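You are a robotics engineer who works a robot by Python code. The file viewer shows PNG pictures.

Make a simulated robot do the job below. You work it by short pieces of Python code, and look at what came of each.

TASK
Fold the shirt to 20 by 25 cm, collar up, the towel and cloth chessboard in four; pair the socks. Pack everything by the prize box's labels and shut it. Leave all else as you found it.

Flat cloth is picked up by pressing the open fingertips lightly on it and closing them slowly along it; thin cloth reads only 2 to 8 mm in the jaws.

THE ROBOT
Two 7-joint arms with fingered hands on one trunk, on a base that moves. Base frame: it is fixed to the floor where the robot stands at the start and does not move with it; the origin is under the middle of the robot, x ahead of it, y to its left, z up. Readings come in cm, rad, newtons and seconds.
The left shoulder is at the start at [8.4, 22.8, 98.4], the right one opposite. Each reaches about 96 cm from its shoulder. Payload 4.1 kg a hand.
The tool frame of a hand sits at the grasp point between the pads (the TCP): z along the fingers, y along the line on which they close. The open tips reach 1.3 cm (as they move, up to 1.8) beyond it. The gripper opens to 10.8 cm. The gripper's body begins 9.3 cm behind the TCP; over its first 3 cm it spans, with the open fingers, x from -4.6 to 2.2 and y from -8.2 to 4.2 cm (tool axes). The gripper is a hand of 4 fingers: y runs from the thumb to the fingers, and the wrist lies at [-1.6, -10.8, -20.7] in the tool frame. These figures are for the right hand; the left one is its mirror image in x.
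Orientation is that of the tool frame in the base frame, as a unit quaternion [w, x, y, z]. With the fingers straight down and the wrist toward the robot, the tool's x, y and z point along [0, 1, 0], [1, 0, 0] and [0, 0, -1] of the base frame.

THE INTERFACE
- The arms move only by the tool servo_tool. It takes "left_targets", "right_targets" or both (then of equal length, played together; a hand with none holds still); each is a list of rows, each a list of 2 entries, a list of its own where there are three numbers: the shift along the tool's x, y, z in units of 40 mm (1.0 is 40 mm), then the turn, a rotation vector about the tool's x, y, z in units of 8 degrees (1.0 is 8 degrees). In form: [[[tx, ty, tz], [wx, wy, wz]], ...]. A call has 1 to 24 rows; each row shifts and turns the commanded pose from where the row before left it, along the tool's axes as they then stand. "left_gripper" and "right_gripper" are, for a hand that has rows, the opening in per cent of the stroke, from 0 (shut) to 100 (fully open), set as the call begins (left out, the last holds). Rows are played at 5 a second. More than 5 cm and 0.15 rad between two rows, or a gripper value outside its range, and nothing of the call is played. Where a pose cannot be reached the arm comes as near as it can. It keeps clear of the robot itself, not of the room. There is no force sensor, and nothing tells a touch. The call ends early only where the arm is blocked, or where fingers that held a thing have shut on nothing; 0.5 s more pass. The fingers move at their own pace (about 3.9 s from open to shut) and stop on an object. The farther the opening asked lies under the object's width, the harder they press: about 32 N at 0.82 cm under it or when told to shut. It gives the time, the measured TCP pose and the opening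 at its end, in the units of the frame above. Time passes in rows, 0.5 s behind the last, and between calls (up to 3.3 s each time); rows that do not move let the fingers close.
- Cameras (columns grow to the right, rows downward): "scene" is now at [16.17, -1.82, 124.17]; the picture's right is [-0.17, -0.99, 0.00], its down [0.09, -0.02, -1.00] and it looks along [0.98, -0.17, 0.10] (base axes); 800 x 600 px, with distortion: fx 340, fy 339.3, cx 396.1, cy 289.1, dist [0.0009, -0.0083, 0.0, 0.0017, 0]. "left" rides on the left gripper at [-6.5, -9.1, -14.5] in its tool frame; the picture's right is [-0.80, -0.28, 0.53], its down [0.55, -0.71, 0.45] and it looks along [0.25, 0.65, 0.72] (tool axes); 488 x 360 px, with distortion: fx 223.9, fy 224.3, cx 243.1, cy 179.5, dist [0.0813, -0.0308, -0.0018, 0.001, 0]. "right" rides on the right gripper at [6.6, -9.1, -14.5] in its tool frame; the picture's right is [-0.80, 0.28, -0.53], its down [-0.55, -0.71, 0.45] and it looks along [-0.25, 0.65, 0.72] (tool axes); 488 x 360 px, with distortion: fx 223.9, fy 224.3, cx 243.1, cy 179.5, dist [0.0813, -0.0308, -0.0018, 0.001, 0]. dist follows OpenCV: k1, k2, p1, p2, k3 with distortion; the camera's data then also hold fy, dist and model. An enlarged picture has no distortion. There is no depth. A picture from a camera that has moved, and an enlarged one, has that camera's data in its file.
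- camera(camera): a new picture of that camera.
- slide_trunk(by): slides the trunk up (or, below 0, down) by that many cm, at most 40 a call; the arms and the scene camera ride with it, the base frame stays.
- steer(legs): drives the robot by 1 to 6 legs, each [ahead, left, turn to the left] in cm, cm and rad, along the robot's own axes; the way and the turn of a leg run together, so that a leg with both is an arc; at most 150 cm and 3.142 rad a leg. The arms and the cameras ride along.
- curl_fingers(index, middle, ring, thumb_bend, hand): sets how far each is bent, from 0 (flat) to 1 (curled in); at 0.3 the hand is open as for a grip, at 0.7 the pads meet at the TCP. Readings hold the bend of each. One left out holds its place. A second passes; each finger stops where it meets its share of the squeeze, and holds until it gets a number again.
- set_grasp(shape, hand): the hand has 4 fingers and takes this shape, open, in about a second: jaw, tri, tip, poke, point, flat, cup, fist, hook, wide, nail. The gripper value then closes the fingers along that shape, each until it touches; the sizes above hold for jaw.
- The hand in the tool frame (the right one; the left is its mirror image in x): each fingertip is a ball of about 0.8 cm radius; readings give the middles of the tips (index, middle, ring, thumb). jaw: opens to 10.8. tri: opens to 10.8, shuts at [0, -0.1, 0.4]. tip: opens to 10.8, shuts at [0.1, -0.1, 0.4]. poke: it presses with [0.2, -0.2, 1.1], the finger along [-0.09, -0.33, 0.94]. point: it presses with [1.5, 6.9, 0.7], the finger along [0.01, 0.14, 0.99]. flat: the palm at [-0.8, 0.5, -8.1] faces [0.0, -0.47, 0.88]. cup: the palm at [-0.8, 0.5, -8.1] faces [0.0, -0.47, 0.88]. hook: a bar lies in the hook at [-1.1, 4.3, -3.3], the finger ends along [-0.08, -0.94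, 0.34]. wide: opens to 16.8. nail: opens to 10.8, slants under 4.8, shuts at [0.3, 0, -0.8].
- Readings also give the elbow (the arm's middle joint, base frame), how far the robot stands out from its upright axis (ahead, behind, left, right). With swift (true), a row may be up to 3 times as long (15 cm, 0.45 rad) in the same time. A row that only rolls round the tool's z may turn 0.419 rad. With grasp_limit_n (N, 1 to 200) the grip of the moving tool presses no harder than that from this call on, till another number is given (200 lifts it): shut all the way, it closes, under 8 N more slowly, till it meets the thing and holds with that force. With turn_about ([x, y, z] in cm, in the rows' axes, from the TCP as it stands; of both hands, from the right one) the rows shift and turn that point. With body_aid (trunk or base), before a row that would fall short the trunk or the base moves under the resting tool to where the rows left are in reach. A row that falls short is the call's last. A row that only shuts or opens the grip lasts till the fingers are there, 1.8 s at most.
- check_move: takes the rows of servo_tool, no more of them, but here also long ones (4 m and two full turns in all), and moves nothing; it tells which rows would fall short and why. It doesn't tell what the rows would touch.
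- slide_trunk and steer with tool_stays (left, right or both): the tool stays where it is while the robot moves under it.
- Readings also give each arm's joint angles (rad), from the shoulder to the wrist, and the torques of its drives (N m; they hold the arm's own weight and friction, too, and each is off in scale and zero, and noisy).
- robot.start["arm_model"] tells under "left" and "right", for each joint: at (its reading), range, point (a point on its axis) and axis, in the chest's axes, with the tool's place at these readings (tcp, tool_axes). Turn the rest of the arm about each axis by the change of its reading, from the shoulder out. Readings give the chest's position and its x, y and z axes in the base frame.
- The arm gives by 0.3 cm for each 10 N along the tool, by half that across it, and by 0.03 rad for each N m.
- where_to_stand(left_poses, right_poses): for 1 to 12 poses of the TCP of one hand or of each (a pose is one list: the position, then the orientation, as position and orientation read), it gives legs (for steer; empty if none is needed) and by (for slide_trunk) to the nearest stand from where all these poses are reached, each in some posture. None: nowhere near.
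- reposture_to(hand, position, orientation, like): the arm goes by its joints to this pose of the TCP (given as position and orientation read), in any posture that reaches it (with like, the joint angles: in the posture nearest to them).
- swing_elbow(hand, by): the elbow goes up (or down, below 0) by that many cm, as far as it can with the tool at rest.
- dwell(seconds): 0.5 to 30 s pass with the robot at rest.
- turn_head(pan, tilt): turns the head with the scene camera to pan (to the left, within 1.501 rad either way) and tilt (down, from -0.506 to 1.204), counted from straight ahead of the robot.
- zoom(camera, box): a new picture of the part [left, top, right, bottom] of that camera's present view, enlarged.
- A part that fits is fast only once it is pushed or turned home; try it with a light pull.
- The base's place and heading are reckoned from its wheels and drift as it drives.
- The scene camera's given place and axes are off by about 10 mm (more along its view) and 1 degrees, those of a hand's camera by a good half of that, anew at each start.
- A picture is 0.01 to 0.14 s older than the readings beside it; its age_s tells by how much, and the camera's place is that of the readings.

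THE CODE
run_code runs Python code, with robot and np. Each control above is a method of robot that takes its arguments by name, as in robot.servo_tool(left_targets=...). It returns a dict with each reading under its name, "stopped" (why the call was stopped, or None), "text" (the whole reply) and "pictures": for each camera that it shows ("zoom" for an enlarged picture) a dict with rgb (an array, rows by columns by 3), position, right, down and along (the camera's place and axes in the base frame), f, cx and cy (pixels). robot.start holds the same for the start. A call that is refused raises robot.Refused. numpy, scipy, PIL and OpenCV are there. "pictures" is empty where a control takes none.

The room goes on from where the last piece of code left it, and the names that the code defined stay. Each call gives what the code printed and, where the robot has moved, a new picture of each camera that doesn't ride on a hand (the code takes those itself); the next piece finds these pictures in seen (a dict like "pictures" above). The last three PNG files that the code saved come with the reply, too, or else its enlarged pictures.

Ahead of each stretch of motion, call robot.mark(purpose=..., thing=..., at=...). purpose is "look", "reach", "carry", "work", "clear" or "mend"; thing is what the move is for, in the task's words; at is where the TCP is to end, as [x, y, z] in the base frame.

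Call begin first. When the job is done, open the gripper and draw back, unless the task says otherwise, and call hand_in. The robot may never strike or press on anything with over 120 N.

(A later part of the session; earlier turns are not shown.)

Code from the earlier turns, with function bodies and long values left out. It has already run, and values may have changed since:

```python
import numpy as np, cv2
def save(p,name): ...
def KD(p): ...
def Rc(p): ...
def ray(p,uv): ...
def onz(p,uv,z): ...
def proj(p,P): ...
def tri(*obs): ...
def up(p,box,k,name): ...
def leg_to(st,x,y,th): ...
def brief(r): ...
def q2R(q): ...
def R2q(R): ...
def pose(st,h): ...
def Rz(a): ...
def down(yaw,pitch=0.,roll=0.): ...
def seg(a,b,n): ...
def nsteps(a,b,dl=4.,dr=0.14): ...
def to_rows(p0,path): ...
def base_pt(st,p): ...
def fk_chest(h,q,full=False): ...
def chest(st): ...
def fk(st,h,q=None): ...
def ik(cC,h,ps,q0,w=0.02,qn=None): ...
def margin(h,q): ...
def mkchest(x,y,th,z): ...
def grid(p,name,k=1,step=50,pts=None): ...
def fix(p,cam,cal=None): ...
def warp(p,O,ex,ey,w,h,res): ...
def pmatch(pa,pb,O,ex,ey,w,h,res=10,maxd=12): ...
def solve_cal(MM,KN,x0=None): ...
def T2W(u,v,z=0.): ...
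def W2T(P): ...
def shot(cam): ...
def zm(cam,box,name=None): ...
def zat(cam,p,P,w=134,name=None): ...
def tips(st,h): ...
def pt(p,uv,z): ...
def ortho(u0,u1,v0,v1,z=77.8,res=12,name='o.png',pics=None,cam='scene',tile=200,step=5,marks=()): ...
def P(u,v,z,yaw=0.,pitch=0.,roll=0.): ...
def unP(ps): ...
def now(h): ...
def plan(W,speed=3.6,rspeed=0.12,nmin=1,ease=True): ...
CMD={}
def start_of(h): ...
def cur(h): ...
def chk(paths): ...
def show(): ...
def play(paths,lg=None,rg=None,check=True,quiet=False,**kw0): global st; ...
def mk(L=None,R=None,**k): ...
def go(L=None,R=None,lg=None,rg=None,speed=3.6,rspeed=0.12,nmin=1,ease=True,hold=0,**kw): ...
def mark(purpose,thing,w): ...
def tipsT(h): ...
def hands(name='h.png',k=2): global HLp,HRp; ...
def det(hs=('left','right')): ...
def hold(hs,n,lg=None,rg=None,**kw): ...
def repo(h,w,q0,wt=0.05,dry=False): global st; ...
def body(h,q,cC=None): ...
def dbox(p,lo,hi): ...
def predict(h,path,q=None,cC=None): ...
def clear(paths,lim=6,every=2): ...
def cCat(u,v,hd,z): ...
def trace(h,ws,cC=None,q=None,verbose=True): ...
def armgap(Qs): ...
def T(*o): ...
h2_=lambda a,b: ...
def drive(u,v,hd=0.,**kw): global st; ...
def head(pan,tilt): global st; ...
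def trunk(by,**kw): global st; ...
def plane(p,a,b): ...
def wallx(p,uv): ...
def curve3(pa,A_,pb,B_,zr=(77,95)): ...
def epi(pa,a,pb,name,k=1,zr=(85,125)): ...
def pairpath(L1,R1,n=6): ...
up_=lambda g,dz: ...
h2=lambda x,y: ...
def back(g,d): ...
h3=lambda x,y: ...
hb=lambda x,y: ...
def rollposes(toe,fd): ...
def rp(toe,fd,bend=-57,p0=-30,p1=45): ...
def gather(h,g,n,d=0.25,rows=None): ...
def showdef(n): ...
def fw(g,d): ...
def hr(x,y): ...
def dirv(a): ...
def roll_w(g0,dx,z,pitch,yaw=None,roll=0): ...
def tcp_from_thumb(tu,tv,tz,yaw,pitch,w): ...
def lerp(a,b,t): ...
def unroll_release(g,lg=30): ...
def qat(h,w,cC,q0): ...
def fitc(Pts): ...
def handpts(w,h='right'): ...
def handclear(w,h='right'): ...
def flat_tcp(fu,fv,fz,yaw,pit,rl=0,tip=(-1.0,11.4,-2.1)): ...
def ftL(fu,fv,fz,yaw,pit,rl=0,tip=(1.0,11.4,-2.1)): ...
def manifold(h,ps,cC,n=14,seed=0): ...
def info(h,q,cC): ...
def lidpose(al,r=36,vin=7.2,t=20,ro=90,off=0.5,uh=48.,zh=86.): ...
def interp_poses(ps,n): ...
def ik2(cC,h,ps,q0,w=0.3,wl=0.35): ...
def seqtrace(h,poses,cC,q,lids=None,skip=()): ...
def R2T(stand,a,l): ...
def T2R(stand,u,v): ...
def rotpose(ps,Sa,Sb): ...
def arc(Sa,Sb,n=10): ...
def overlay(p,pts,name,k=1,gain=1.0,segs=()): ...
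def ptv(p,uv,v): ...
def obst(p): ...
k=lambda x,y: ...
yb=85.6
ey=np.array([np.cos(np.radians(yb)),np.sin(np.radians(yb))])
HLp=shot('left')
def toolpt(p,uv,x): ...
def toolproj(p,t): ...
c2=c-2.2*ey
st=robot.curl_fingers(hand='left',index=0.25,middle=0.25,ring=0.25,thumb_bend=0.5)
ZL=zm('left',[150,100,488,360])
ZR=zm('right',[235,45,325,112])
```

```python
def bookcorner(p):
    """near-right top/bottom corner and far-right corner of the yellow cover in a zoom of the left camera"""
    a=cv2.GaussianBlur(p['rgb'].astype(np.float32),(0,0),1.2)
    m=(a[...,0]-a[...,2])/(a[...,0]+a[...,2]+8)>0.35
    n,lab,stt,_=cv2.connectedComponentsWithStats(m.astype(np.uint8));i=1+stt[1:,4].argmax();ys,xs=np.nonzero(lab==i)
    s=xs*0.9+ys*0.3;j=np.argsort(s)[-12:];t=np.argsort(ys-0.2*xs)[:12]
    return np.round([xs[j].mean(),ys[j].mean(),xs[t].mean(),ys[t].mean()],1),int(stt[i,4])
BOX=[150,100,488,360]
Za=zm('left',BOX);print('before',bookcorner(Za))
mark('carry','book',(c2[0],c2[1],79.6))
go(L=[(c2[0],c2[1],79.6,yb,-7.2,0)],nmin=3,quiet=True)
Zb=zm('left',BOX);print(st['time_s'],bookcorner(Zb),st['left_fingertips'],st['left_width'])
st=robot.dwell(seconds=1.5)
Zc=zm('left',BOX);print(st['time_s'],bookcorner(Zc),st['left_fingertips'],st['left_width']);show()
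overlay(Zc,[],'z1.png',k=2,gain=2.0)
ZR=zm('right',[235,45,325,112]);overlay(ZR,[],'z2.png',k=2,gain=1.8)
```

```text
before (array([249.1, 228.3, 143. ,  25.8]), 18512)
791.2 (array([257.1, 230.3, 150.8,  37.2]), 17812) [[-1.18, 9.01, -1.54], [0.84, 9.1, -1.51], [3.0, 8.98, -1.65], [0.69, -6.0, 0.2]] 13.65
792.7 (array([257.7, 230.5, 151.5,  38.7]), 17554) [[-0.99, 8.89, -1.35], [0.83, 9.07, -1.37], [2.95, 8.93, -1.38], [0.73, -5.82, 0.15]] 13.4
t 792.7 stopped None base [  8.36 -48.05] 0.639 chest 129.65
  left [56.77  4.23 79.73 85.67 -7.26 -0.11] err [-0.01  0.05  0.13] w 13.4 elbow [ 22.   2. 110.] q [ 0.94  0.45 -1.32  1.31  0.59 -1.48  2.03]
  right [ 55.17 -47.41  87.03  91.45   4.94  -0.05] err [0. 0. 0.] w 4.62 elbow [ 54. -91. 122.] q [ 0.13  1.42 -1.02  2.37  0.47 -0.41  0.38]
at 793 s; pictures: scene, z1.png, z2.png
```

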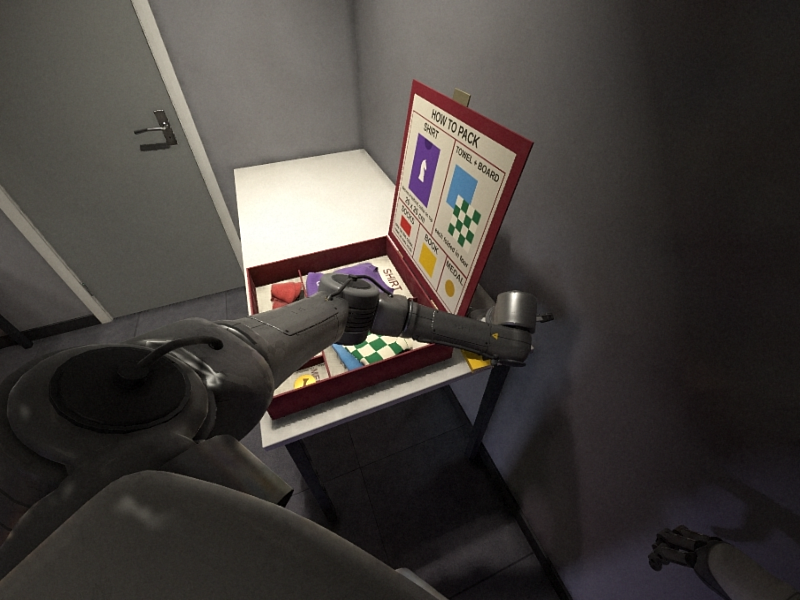

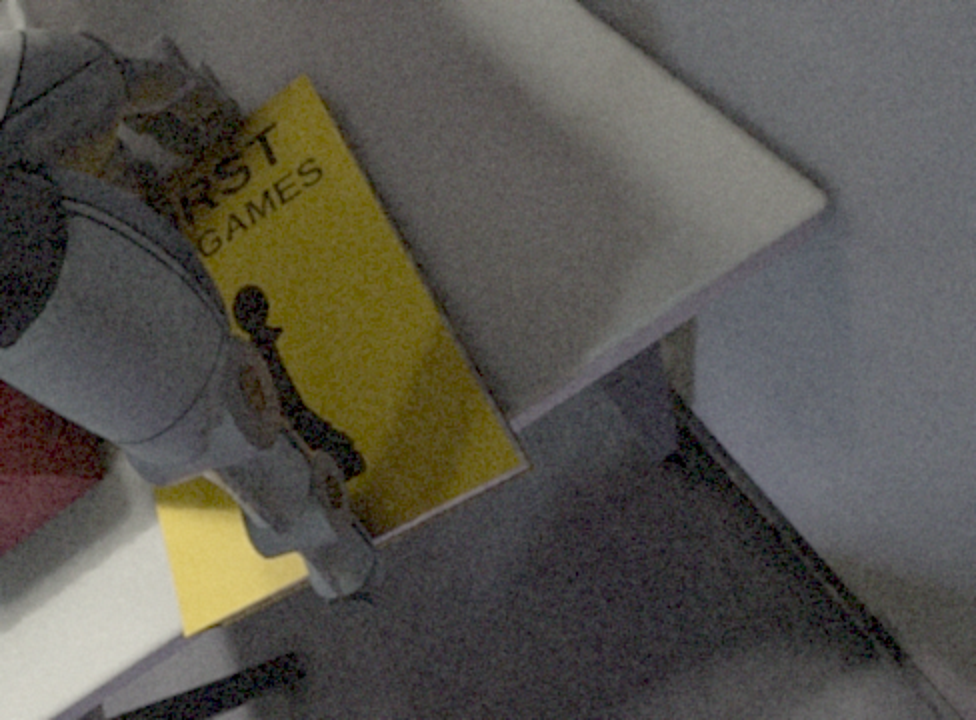

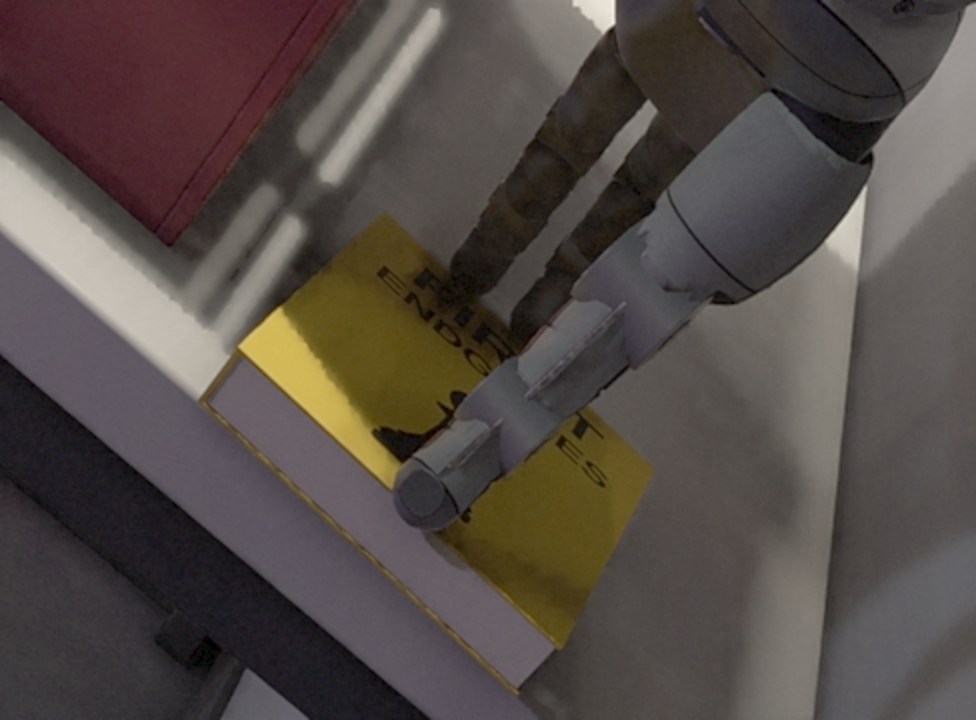

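```python
cC=chest(st);qL=np.array(st['left_joint angles'])
for name,w in [('a14',(55.55,0.5,79.1,-4.8,0,14)),('a10',(55.55,0.5,79.1,-4.8,0,10)),('a18',(55.55,0.5,79.1,-4.8,0,18)),('b8',(56,1.5,79.1,16,0,8)),('b5',(56,1.0,79.1,16,0,5)),('b12',(56,2.3,79.1,16,0,12))]:
    hov=(w[0]+0.3,w[1]-1,82.5)+w[3:]
    ps=plan({'left':[cur('left'),(57,-1,83,75,-3,3),(57,-4,83.5,35,0,10),hov,w]},speed=3,rspeed=0.14)['left']
    Q=predict('left',ps)
    print(name,len(ps),*info('left',Q[-1],cC),'minmargin',round(min(margin('left',q).min() for q in Q),2))
    best={}
    for q in Q:
        for k_,v_ in info('left',q,cC)[3].items(): best[k_]=min(v_,best.get(k_,9))
    print('     path',best)
for w in [(9.7,23,79.9,0,0,14),(9.7,23,89.5,0,0,14),(30,5,89.5,0,0,14),(45,-7,89.5,0,0,14)]:
    q,e,er=ik(cC,'left',P(*w),Q[-1],w=0.3);q,e,er=ik(cC,'left',P(*w),q,w=0.03);print(w,round(e,2),*info('left',q,cC))
```

```text
a14 15 [ 1.04  0.7  -1.74  1.54  0.26 -0.63  1.11] m0.82 [ 17.   8. 116.] {('wrist', 'lid'): 2.5, ('cuff', 'lid'): 2.1, ('palm', 'box'): 5.0, ('palm', 'lid'): 2.6, ('thenar', 'box'): 4.5, ('thenar', 'lid'): 4.1} minmargin 0.44
     path {('wrist', 'lid'): 2.5, ('cuff', 'lid'): 2.1, ('palm', 'lid'): 2.3, ('cam', 'backwall'): 4.5, ('thenar', 'lid'): 4.1, ('palm', 'box'): 5.0, ('thenar', 'box'): 4.5}
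a10 15 [ 1.05  0.71 -1.73  1.53  0.33 -0.56  1.09] m0.83 [ 17.   9. 117.] {('wrist', 'lid'): 1.2, ('cuff', 'lid'): 0.9, ('palm', 'box'): 4.5, ('palm', 'lid'): 1.9, ('thenar', 'box'): 4.0, ('thenar', 'lid'): 3.6} minmargin 0.43
     path {('wrist', 'lid'): 1.2, ('cuff', 'lid'): 0.9, ('palm', 'lid'): 1.9, ('cam', 'backwall'): 4.5, ('thenar', 'box'): 4.0, ('thenar', 'lid'): 3.6, ('palm', 'box'): 4.5}
a18 15 [ 1.05  0.69 -1.76  1.55  0.2  -0.69  1.14] m0.80 [ 17.   8. 116.] {('wrist', 'lid'): 3.9, ('cuff', 'lid'): 3.2, ('palm', 'lid'): 3.4, ('thenar', 'box'): 5.0, ('thenar', 'lid'): 4.6} minmargin 0.44
     path {('wrist', 'lid'): 3.9, ('cuff', 'lid'): 3.2, ('palm', 'lid'): 2.3, ('cam', 'backwall'): 4.5, ('thenar', 'lid'): 4.6, ('thenar', 'box'): 5.0}
b8 12 [ 1.    0.66 -1.65  1.53  0.33 -0.82  1.33] m0.92 [ 17.   7. 115.] {('wrist', 'lid'): 2.3, ('cuff', 'lid'): 1.9, ('palm', 'box'): 4.8, ('palm', 'lid'): 2.0, ('thenar', 'box'): 5.0, ('thenar', 'lid'): 4.4} minmargin 0.44
     path {('wrist', 'lid'): 2.3, ('cuff', 'lid'): 1.9, ('palm', 'lid'): 2.0, ('cam', 'backwall'): 4.5, ('thenar', 'lid'): 4.4, ('palm', 'box'): 4.8, ('thenar', 'box'): 5.0}
b5 12 [ 0.99  0.68 -1.63  1.53  0.34 -0.78  1.34] m0.94 [ 17.   8. 115.] {('wrist', 'lid'): 1.9, ('cuff', 'lid'): 1.6, ('palm', 'box'): 4.7, ('palm', 'lid'): 1.9, ('thenar', 'box'): 5.0, ('thenar', 'lid'): 4.5} minmargin 0.44
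     path {('wrist', 'lid'): 1.9, ('cuff', 'lid'): 1.6, ('palm', 'lid'): 1.9, ('cam', 'backwall'): 4.5, ('thenar', 'lid'): 4.5, ('palm', 'box'): 4.7, ('thenar', 'box'): 5.0}
b12 12 [ 1.02  0.65 -1.67  1.51  0.31 -0.87  1.33] m0.89 [ 18.   7. 115.] {('wrist', 'lid'): 2.7, ('cuff', 'lid'): 2.1, ('palm', 'box'): 4.9, ('palm', 'lid'): 2.2, ('thenar', 'box'): 4.8, ('thenar', 'lid'): 4.2} minmargin 0.44
     path {('wrist', 'lid'): 2.7, ('cuff', 'lid'): 2.1, ('palm', 'lid'): 2.2, ('cam', 'backwall'): 4.5, ('thenar', 'lid'): 4.2, ('palm', 'box'): 4.9, ('thenar', 'box'): 4.8}
(9.7, 23, 79.9, 0, 0, 14) 0.0 [-0.1   1.46 -0.84  1.66  0.01  0.04  0.82] m0.85 [-22.   6. 123.] {('palm', 'box'): 2.8, ('thenar', 'box'): 0.2}
(9.7, 23, 89.5, 0, 0, 14) 0.0 [-0.25  1.69 -0.66  1.85  0.05  0.05  0.92] m0.66 [-23.   6. 132.] {}
(30, 5, 89.5, 0, 0, 14) 0.0 [ 0.88  1.4  -1.74  2.25 -0.04 -0.71  1.23] m0.27 [ -7.  13. 128.] {}
(45, -7, 89.5, 0, 0, 14) 0.0 [ 1.07  0.91 -1.74  2.17  0.19 -1.09  1.27] m0.34 [ 11.  12. 121.] {}
at 793 s; pictures: none, as the robot has not moved
```

```python
mark('mend','book',(56.5,1.0,78.1))
st=robot.set_grasp(shape='wide',hand='left');CMD.clear()
print(st['left_fingertips'],tipsT('left'))
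a1=c2+0.5*ey;a2=c2-3.1*ey
Wp=[(a1[0],a1[1],78.9,yb,-7.3,0),(a1[0],a1[1]-0.1,78.1,yb,-7.3,0)]
p1=mk(L=Wp,speed=0.9,ease=False)
p2=plan({'left':[Wp[-1],(a2[0],a2[1],78.1,yb,-7.3,0)]},speed=0.9)
p={'left':p1['left']+p2['left']};print(len(p['left']),chk(p))
play(p)
print(st['left_fingertips'],tipsT('left'))
ZL=zm('left',[150,100,488,360]);overlay(ZL,[],'z1.png',k=2,gain=2.0)
ZR=zm('right',[235,45,325,112]);overlay(ZR,[],'z2.png',k=2,gain=1.8)
```

```text
[[-0.94, 9.21, -1.7], [0.85, 9.35, -1.8], [2.98, 9.11, -1.71], [0.72, -6.2, -0.03]] [[58.4  13.41 80.14]
 [56.63 13.7  80.22]
 [54.49 13.61 80.16]
 [55.58 -1.92 80.43]]
7 (True, 'every row is in reach')
t 795.8 stopped None base [  8.36 -48.05] 0.639 chest 129.65
  left [56.56  1.09 78.12 85.67 -7.26 -0.11] err [ 0.01 -0.    0.02] w 16.7 elbow [ 22.   0. 109.] q [ 0.91  0.4  -1.33  1.32  0.55 -1.5   2.08]
  right [ 55.19 -47.42  87.03  91.45   4.94  -0.05] err [0. 0. 0.] w 4.62 elbow [ 54. -91. 122.] q [ 0.13  1.42 -1.02  2.37  0.47 -0.41  0.38]
[[-0.83, 9.13, -2.04], [1.03, 9.12, -1.83], [2.71, 9.27, -2.32], [0.99, -9.0, -1.65]] [[58.09 10.31 78.99]
 [56.23 10.42 78.78]
 [54.57 10.75 79.25]
 [54.91 -7.53 80.89]]
at 796 s; pictures: scene, z1.png, z2.png
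```

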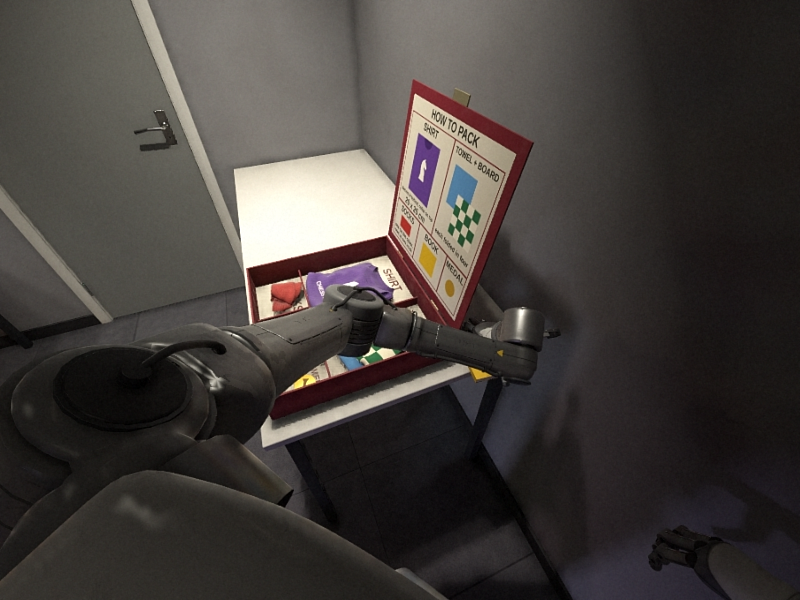

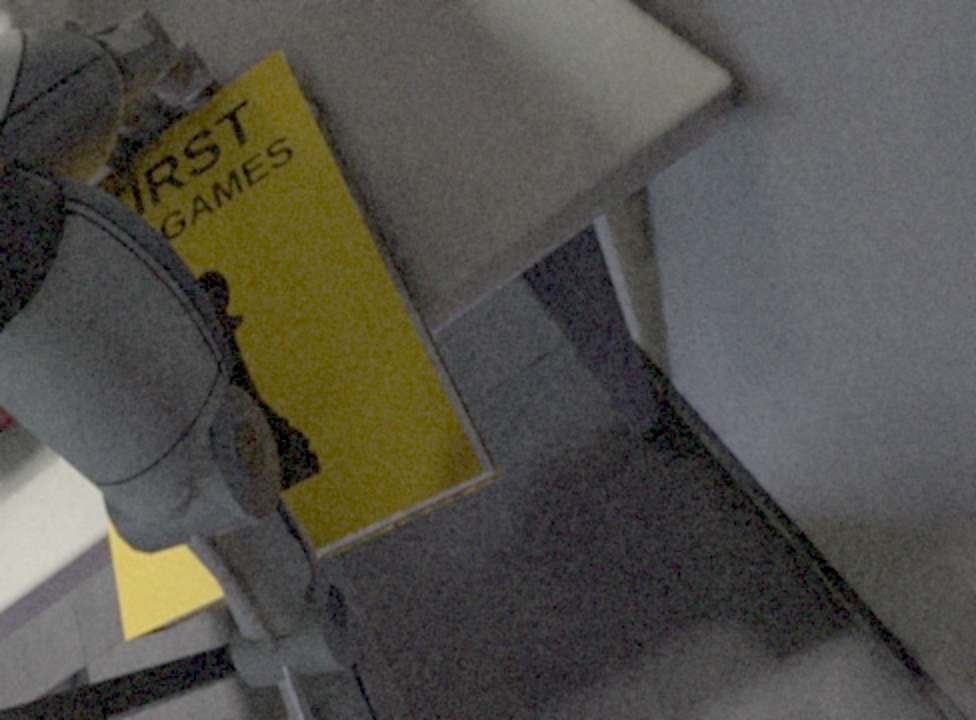

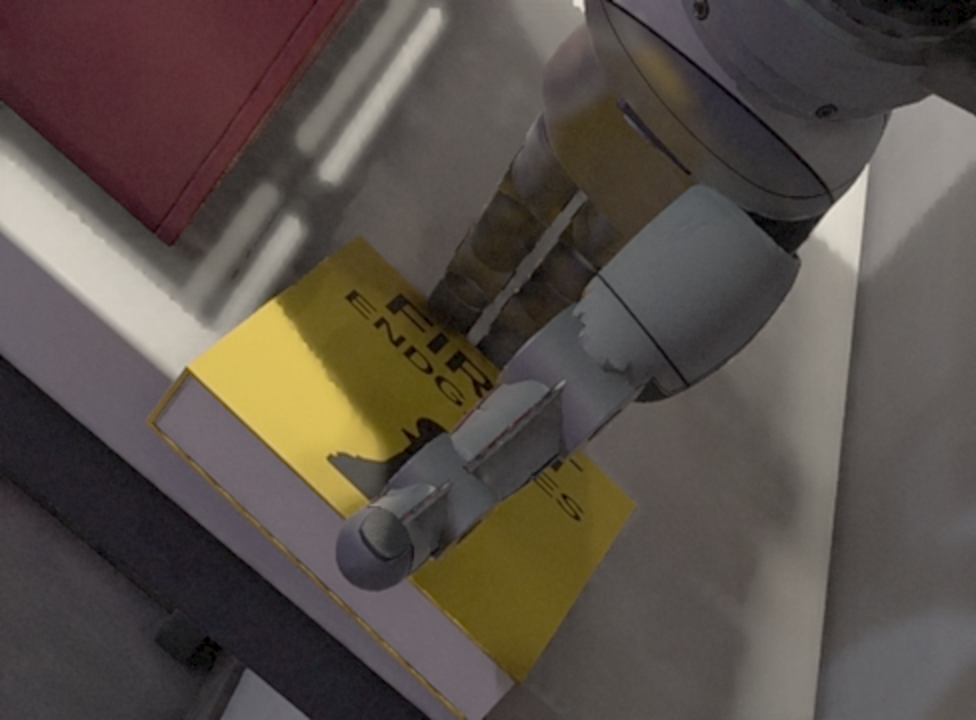

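```python
cs=[T((ZL,k(125,640)),(ZR,k(188,367)))[0],T((ZL,k(484,468)),(ZR,k(520,682)))[0],T((ZL,k(280,48)),(ZR,k(637,505)))[0]]
print(cs)
BC=(cs[0][:2]+cs[2][:2])/2;d=cs[2]-cs[1];d2=cs[1]-cs[0];print(BC,np.degrees(np.arctan2(d[1],d[0])),np.degrees(np.arctan2(d2[1],d2[0])),np.linalg.norm(d),np.linalg.norm(d2))
yw=(np.degrees(np.arctan2(d[1],d[0]))-90+np.degrees(np.arctan2(d2[1],d2[0])))/2
uC=BC[0]+(0.5-BC[1])*np.tan(np.radians(-yw))
gW=(uC,0.5,79.1,yw,0,12);print(gW)
hov=(uC+0.1,0.0,82.3,yw,0,13)
p=mk(L=[(56.7,1.5,80.3,84,-7,0.5),(56.8,0.3,83,68,-4,5),(56.3,-1.0,83.3,25,-1,11),hov],speed=3,rspeed=0.14)
print(len(p['left']),chk(p));Qs=clear(p,lim=5,every=1)
```

```text
[array([49.52, -3.43, 79.34]), array([59.49, -4.54, 79.16]), array([61.27,  9.63, 79.02])]
[55.39  3.1 ] 82.86644201240775 -6.332210246706983 14.280087534745718 10.033289590159352
(np.float64(55.08696358779249), 0.5, 79.1, np.float64(-6.732884117149618), 0, 12)
14 (True, 'every row is in reach')
 clear left {('palm', 'lid'): (2.4, 0), ('palm', 'box'): (4.7, 0), ('cam', 'backwall'): (4.6, 0), ('cuff', 'lid'): (2.3, 13), ('wrist', 'lid'): (2.8, 13), ('thenar', 'lid'): (4.1, 13)} end q [ 1.07  0.76 -1.71  1.65  0.33 -0.65  1.04] min margin 0.47
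at 796 s; pictures: scene
```

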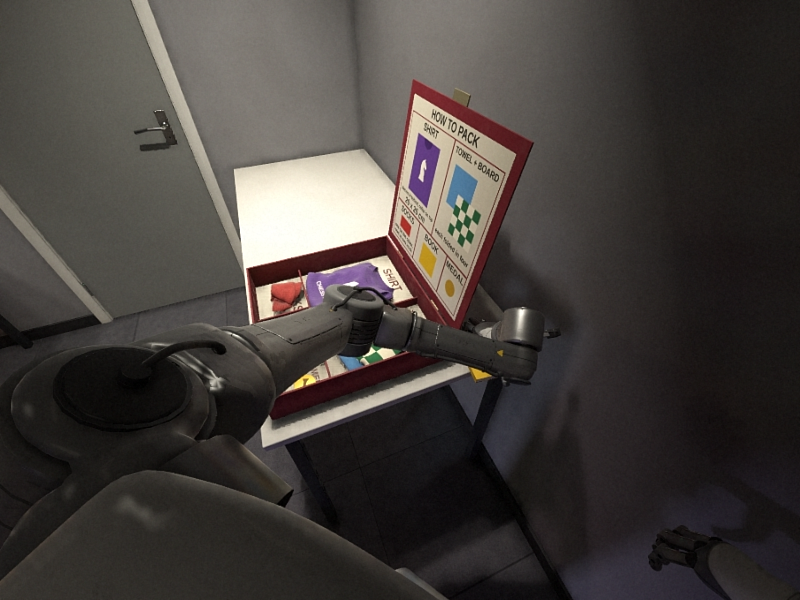

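```python
hov=(uC+0.1,0.0,82.3,-5,0,13)
p=mk(L=[(56.7,1.7,80.5,84,-7,0.5),(56.8,0.3,83,68,-4,5),(56.3,-1.0,83.3,25,-1,11),hov],speed=3,rspeed=0.14)
mark('reach','book',gW)
play(p,lg=73)
print(st['left_shape'],st['left_fingertips'],st['left_bend'],tipsT('left'))
hands()
S=shot('scene');Z1=zat('scene',S,T2W(52,2,88),160);overlay(Z1,[],'z1.png',gain=1.6)
ZR=zm('right',[215,15,335,105]);overlay(ZR,[],'z2.png',k=2,gain=1.8)
```

```text
t 799.0 stopped None base [  8.36 -48.05] 0.639 chest 129.63
  left [55.14  0.07 82.26 -5.09 -0.16 13.31] err [-0.05  0.07 -0.04] w 12.26 elbow [ 16.  10. 118.] q [ 1.07  0.76 -1.71  1.66  0.31 -0.68  1.07]
  right [ 55.16 -47.4   87.05  91.45   4.95  -0.17] err [0. 0. 0.] w 4.62 elbow [ 54. -91. 122.] q [ 0.13  1.42 -1.02  2.37  0.47 -0.41  0.38]
wide [[-0.9, 6.92, 0.02], [1.0, 6.9, 0.0], [2.85, 6.98, -0.42], [0.77, -6.86, -0.2]] [0.27, 0.26, 0.26, 0.13] [[61.95 -1.42 82.01]
 [62.1   0.42 82.47]
 [62.33  2.11 83.3 ]
 [48.37  1.38 82.65]]
at 799 s; pictures: scene, h.png, z1.png, z2.png
```

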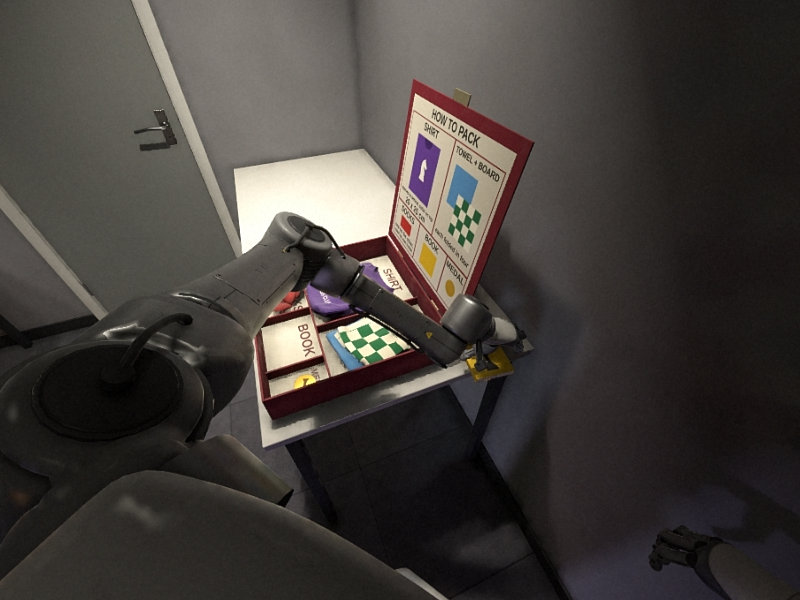

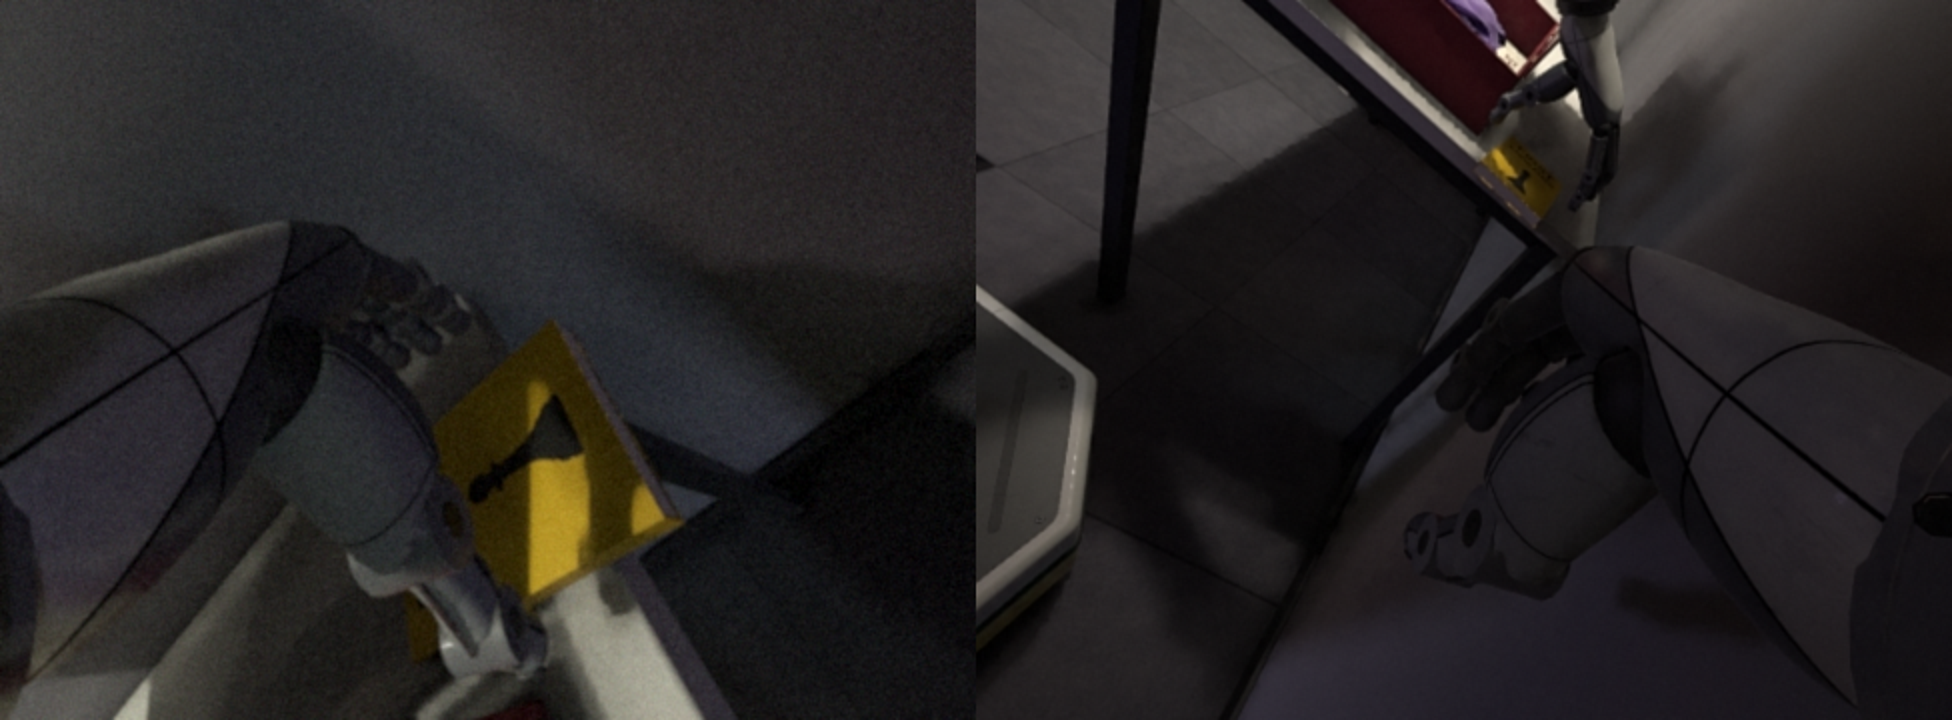

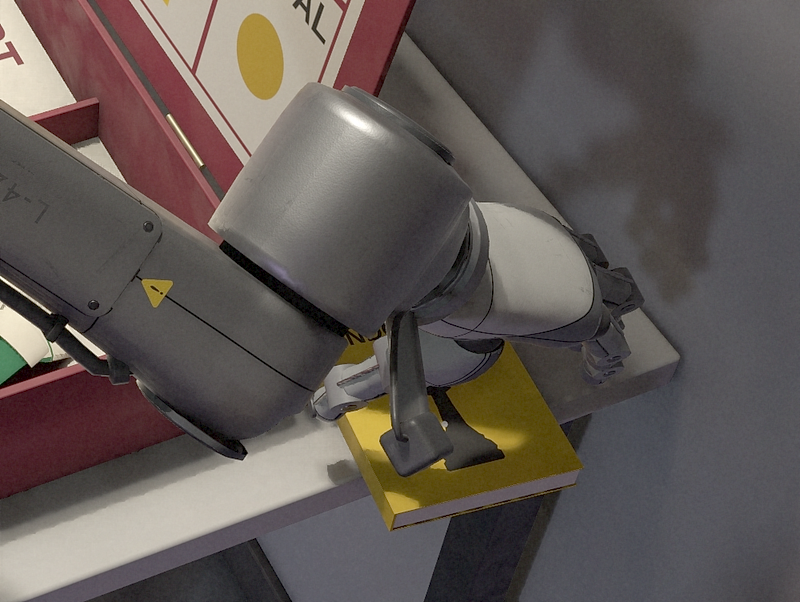

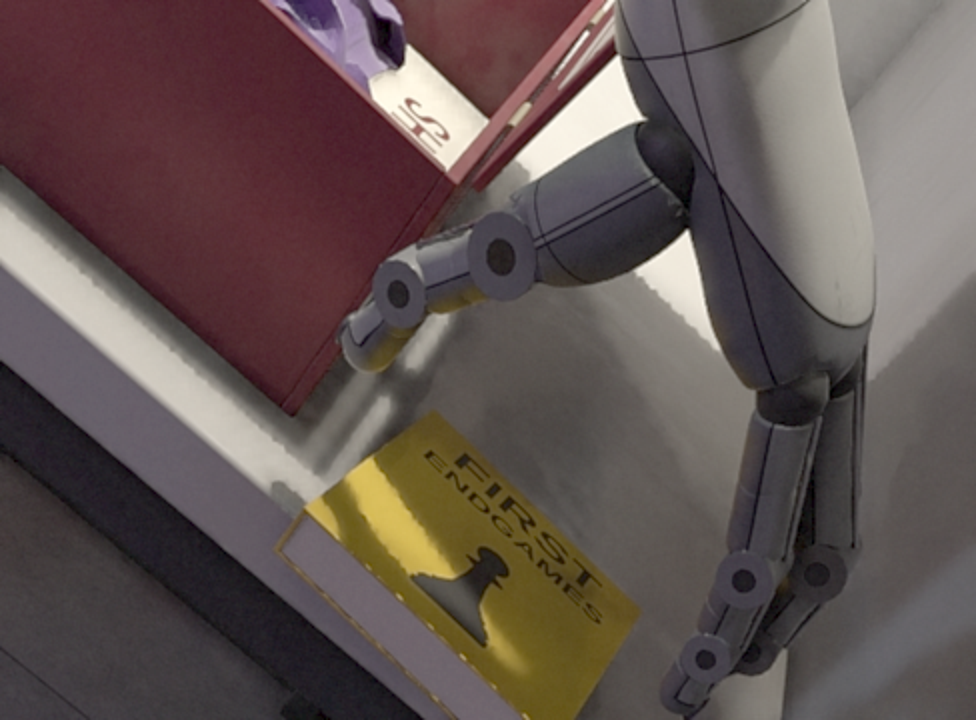

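```python
print('near-left top',T((HLp,k(668,519)),(ZR,k(305,509)),(Z1,(395,516))))
print('near-right top',T((HLp,k(553,320)),(Z1,(582,466))))
print('table edge L',pt(HLp,k(640,566),77.6),pt(HLp,k(735,718),77.6),'scene',pt(Z1,(100,565),77.6),pt(Z1,(678,352),77.6))
ZB=zat('scene',S,T2W(9.6,22,80),134);overlay(ZB,[(2.9,16.7,81.6),(16.5,16.7,81.6),(2.9,34.2,81.6),(16.5,34.2,81.6),(2.2,5.2,86)],'z1.png',gain=1.3)
```

```text
near-left top (array([49.77, -3.47, 79.14]), array([0.1 , 0.08, 0.08]))
near-right top (array([59.62, -4.66, 79.49]), array([0.05, 0.05]))
table edge L [49.62 -0.89 77.6 ] [44.96 -0.91 77.6 ] scene [35.92  0.13 77.6 ] [69.67  0.16 77.6 ]
at 799 s; pictures: z1.png
```

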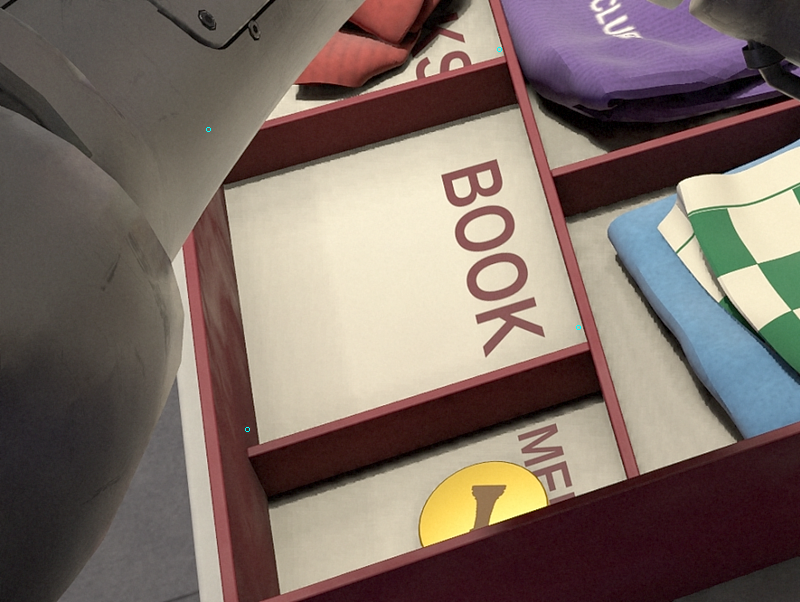

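```python
for z in (81.6,81.2):
    print(z,'near div inner top',pt(ZB,(249,448),z),pt(ZB,(588,343),z),'outer top',pt(ZB,(250,457),z),'far div inner top',pt(ZB,(262,130),z),pt(ZB,(506,63),z))
print('floor far edge',pt(ZB,(226,184),78.3),pt(ZB,(517,102),78.3),'front wall bottom',pt(ZB,(259,443),78.3),'medal side bottom',pt(ZB,(268,497),78.3),pt(ZB,(600,394),78.3))
print('rim inner',pt(ZB,(194,250),86),pt(ZB,(236,590),86),'outer',pt(ZB,(183,250),86))
```

```text
81.6 near div inner top [ 2.86 15.8  81.6 ] [16.71 15.74 81.6 ] outer top [ 2.85 15.35 81.6 ] far div inner top [ 5.23 33.21 81.6 ] [16.61 33.21 81.6 ]
81.2 near div inner top [ 2.78 16.11 81.2 ] [16.71 16.04 81.2 ] outer top [ 2.77 15.66 81.2 ] far div inner top [ 5.17 33.61 81.2 ] [16.61 33.62 81.2 ]
floor far edge [ 2.75 33.67 78.3 ] [16.63 33.71 78.3 ] front wall bottom [ 2.65 18.42 78.3 ] medal side bottom [ 2.72 15.61 78.3 ] [16.63 15.44 78.3 ]
rim inner [ 2.57 23.02 86.  ] [ 2.63  6.56 86.  ] outer [ 2.15 23.19 86.  ]
at 799 s; pictures: none, as the robot has not moved
```

```python
gW=(55.2,0.45,78.85,-6,0.5,12.3)
p=mk(L=[gW],speed=1.5);print(chk(p));Qs=clear(p,lim=5,every=1)
mark('reach','book',gW)
play(p,quiet=True);print(tipsT('left'),st['left_width'],np.round(pose(st,'left')[0]-CMD['left'][0],2))
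st=robot.servo_tool(left_targets=[[[0,0,0],[0,0,0]]],left_gripper=0,grasp_limit_n=20);show()
print(st['left_fingertips'],st['left_bend'],tipsT('left'))
ZL=zm('left',[150,100,488,360]);overlay(ZL,[],'z1.png',k=2,gain=2.0)
ZR=zm('right',[225,35,335,118]);overlay(ZR,[],'z2.png',k=2,gain=1.8)
```

```text
(True, 'every row is in reach')
 clear left {('wrist', 'lid'): (2.1, 3), ('cuff', 'lid'): (1.6, 3), ('palm', 'lid'): (2.1, 3), ('thenar', 'lid'): (3.7, 3), ('thenar', 'box'): (4.0, 3), ('palm', 'box'): (4.4, 3)} end q [ 1.01  0.71 -1.7   1.55  0.27 -0.59  1.06] min margin 0.85
[[61.98 -1.11 78.71]
 [62.15  0.73 79.13]
 [62.41  2.43 79.94]
 [48.44  1.94 79.16]] 12.26 [-0.    0.05  0.01]
t 802.5 stopped None base [  8.36 -48.05] 0.639 chest 129.63
  left [55.2   0.48 79.01 -6.19  0.96 12.48] err [0.   0.03 0.16] w 9.83 elbow [ 15.   9. 115.] q [ 1.    0.72 -1.69  1.56  0.26 -0.6   1.06]
  right [ 55.17 -47.42  87.03  91.45   4.95  -0.17] err [0. 0. 0.] w 4.62 elbow [ 54. -91. 122.] q [ 0.14  1.42 -1.03  2.37  0.47 -0.41  0.38]
[[-0.78, 5.58, 0.5], [1.03, 5.64, 0.4], [2.77, 5.6, 0.03], [0.72, -5.53, 0.24]] [0.33, 0.35, 0.35, 0.34] [[60.69 -0.77 78.45]
 [60.93  0.96 78.94]
 [61.05  2.57 79.67]
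 [49.79  1.83 78.84]]
at 803 s; pictures: scene, z1.png, z2.png
```

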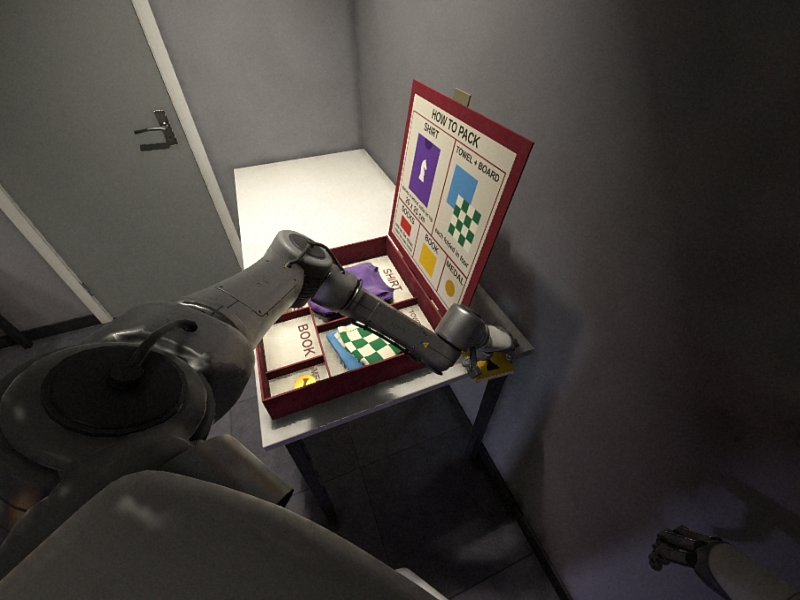

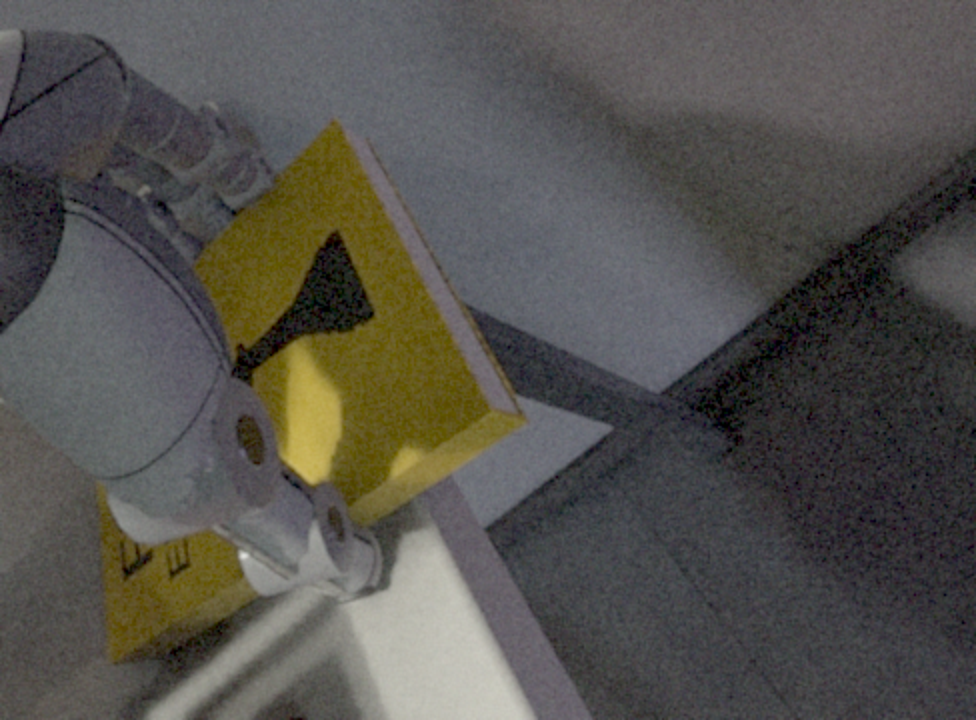

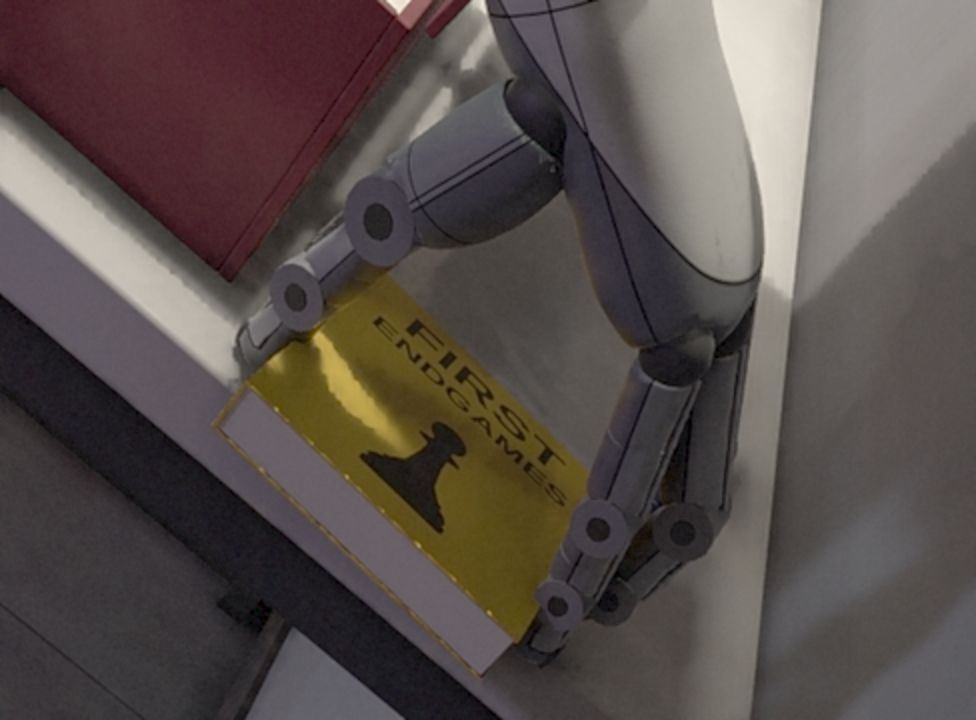

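```python
def bc2(p):
    a=cv2.GaussianBlur(p['rgb'].astype(np.float32),(0,0),1.0)
    m=(a[...,0]-a[...,2])/(a[...,0]+a[...,2]+8)>0.33
    n,lab,stt,_=cv2.connectedComponentsWithStats(cv2.morphologyEx(m.astype(np.uint8),cv2.MORPH_OPEN,np.ones((3,3))));out=[]
    keep=np.isin(lab,[i for i in range(1,n) if stt[i,4]>600]);ys,xs=np.nonzero(keep)
    for s in (xs*1.0,-ys+0.2*xs,ys-0.5*xs):
        j=np.argsort(s)[-15:];out+=[xs[j].mean(),ys[j].mean()]
    return np.round(out,1)
Za=zm('left',BOX);print('before',bc2(Za))
gU=(55.3,0.3,80.4,-6,0.5,12.3)
mark('carry','book',(9.7,22.2,80))
go(L=[gU],nmin=3,quiet=True)
Zb=zm('left',BOX);print(st['time_s'],bc2(Zb),st['left_fingertips'],st['left_width'])
st=robot.dwell(seconds=1.0)
Zc=zm('left',BOX);print(st['time_s'],bc2(Zc),st['left_fingertips'],st['left_width']);show()
overlay(Zc,[],'z1.png',k=2,gain=2.0)
ZR=zm('right',[225,35,335,118]);overlay(ZR,[],'z2.png',k=2,gain=1.8)
```

```text
before [259.9 209.5 167.   62.3  56.9 329.7]
803.6 [260.1 209.7 167.   62.3  58.4 329.7] [[-0.78, 5.58, 0.5], [1.03, 5.49, 0.38], [2.66, 5.51, 0.0], [0.69, -5.7, 0.27]] 9.85
804.6 [259.9 209.6 167.   62.1  58.1 329.7] [[-0.92, 5.62, 0.47], [1.03, 5.49, 0.38], [2.66, 5.51, 0.0], [0.71, -5.59, 0.17]] 9.76
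t 804.6 stopped None base [  8.36 -48.05] 0.639 chest 129.63
  left [55.31  0.36 80.42 -6.14  0.48 12.42] err [0.01 0.06 0.02] w 9.76 elbow [ 15.   9. 117.] q [ 1.03  0.74 -1.69  1.6   0.29 -0.62  1.05]
  right [ 55.17 -47.4   87.03  91.45   4.94  -0.05] err [0. 0. 0.] w 4.62 elbow [ 54. -91. 122.] q [ 0.13  1.42 -1.02  2.37  0.47 -0.41  0.38]
at 805 s; pictures: scene, z1.png, z2.png
```

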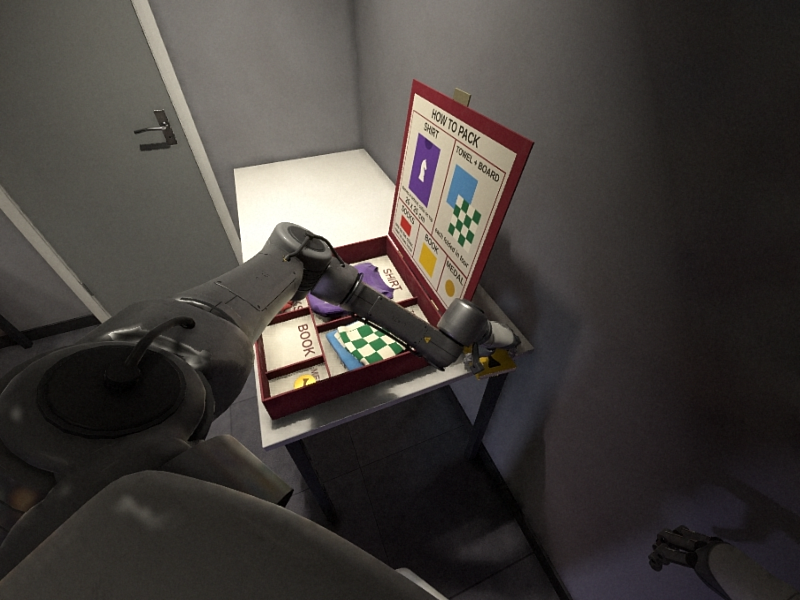

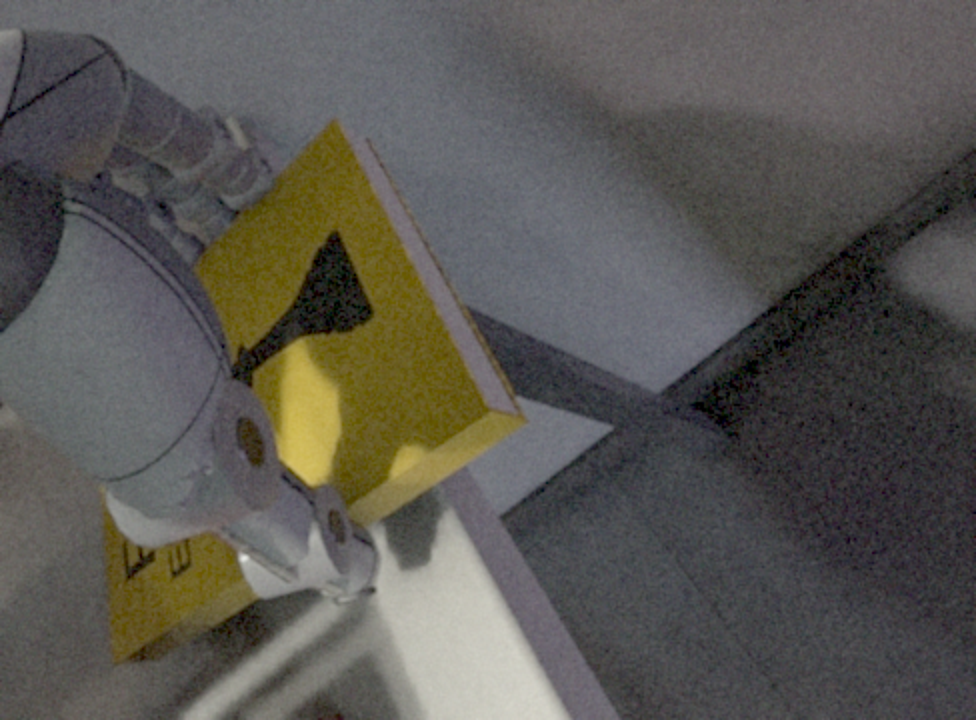

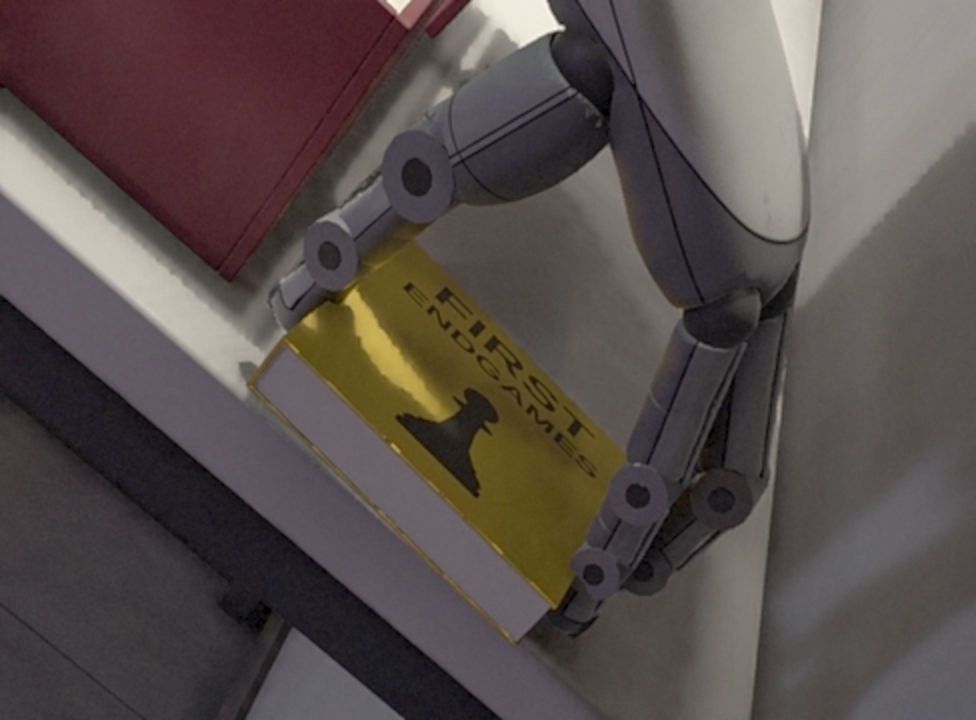

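```python
hovB=(10.3,22.3,85.0,0.8,0.5,12.3)
Wc=[(55.2,-5.0,84.5,-6,0.5,12.3),(50,-7.3,88.5,-5,0.5,12.3),(42,-6.3,90,-4,0.5,12.3),(35,2,90,-2,0.5,12.3),(24,14,89.8,0,0.5,12.3),(12.5,21.5,88,0.8,0.5,12.3),hovB]
p=mk(L=Wc,speed=3.6);print(len(p['left']),chk(p));Qs=clear(p,lim=5,every=1)
print(np.round(Qs['left'][-8:],2))
# the book's own clearance
Pw,Rw=pose(st,'left')
bk=[Rw.inv().apply(T2W(55.55+a*np.cos(np.radians(83.1))-b*np.sin(np.radians(83.1)),2.9+a*np.sin(np.radians(83.1))+b*np.cos(np.radians(83.1)),z)-Pw) for a in np.linspace(-7,7,5) for b in(-5,0,5) for z in(79.0,80.6)]
print([round(min(min(obst(W2T(q[0]+q[1].apply(b))).values()) for b in bk),1) for q in p['left']])
```

```text
20 (True, 'every row is in reach')
 clear left {('wrist', 'lid'): (3.7, 0), ('cuff', 'lid'): (3.4, 0), ('palm', 'lid'): (3.7, 0), ('thenar', 'box'): (4.9, 19)} end q [-0.15  1.57 -0.76  1.73 -0.24  0.09  1.17] min margin 0.25
[[ 0.82  1.51 -1.67  2.15  0.   -0.48  1.17]
 [ 0.77  1.57 -1.63  2.1  -0.04 -0.38  1.19]
 [ 0.69  1.62 -1.57  2.05 -0.1  -0.27  1.23]
 [ 0.55  1.66 -1.44  1.98 -0.18 -0.17  1.29]
 [ 0.31  1.67 -1.21  1.91 -0.25 -0.07  1.31]
 [ 0.05  1.66 -0.95  1.85 -0.25  0.01  1.27]
 [-0.12  1.61 -0.79  1.77 -0.24  0.07  1.2 ]
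 [-0.15  1.57 -0.76  1.73 -0.24  0.09  1.17]]
[np.float64(2.4), np.float64(3.5), np.float64(2.0), np.float64(2.4), np.float64(2.9), np.float64(3.1), np.float64(2.5), np.float64(2.6), np.float64(2.6), np.float64(2.6), np.float64(2.7), np.float64(2.6), np.float64(2.5), np.float64(3.4), np.float64(5.2), np.float64(7.1), np.float64(8.9), np.float64(6.0), np.float64(3.3), np.float64(2.3)]
at 805 s; pictures: scene
```

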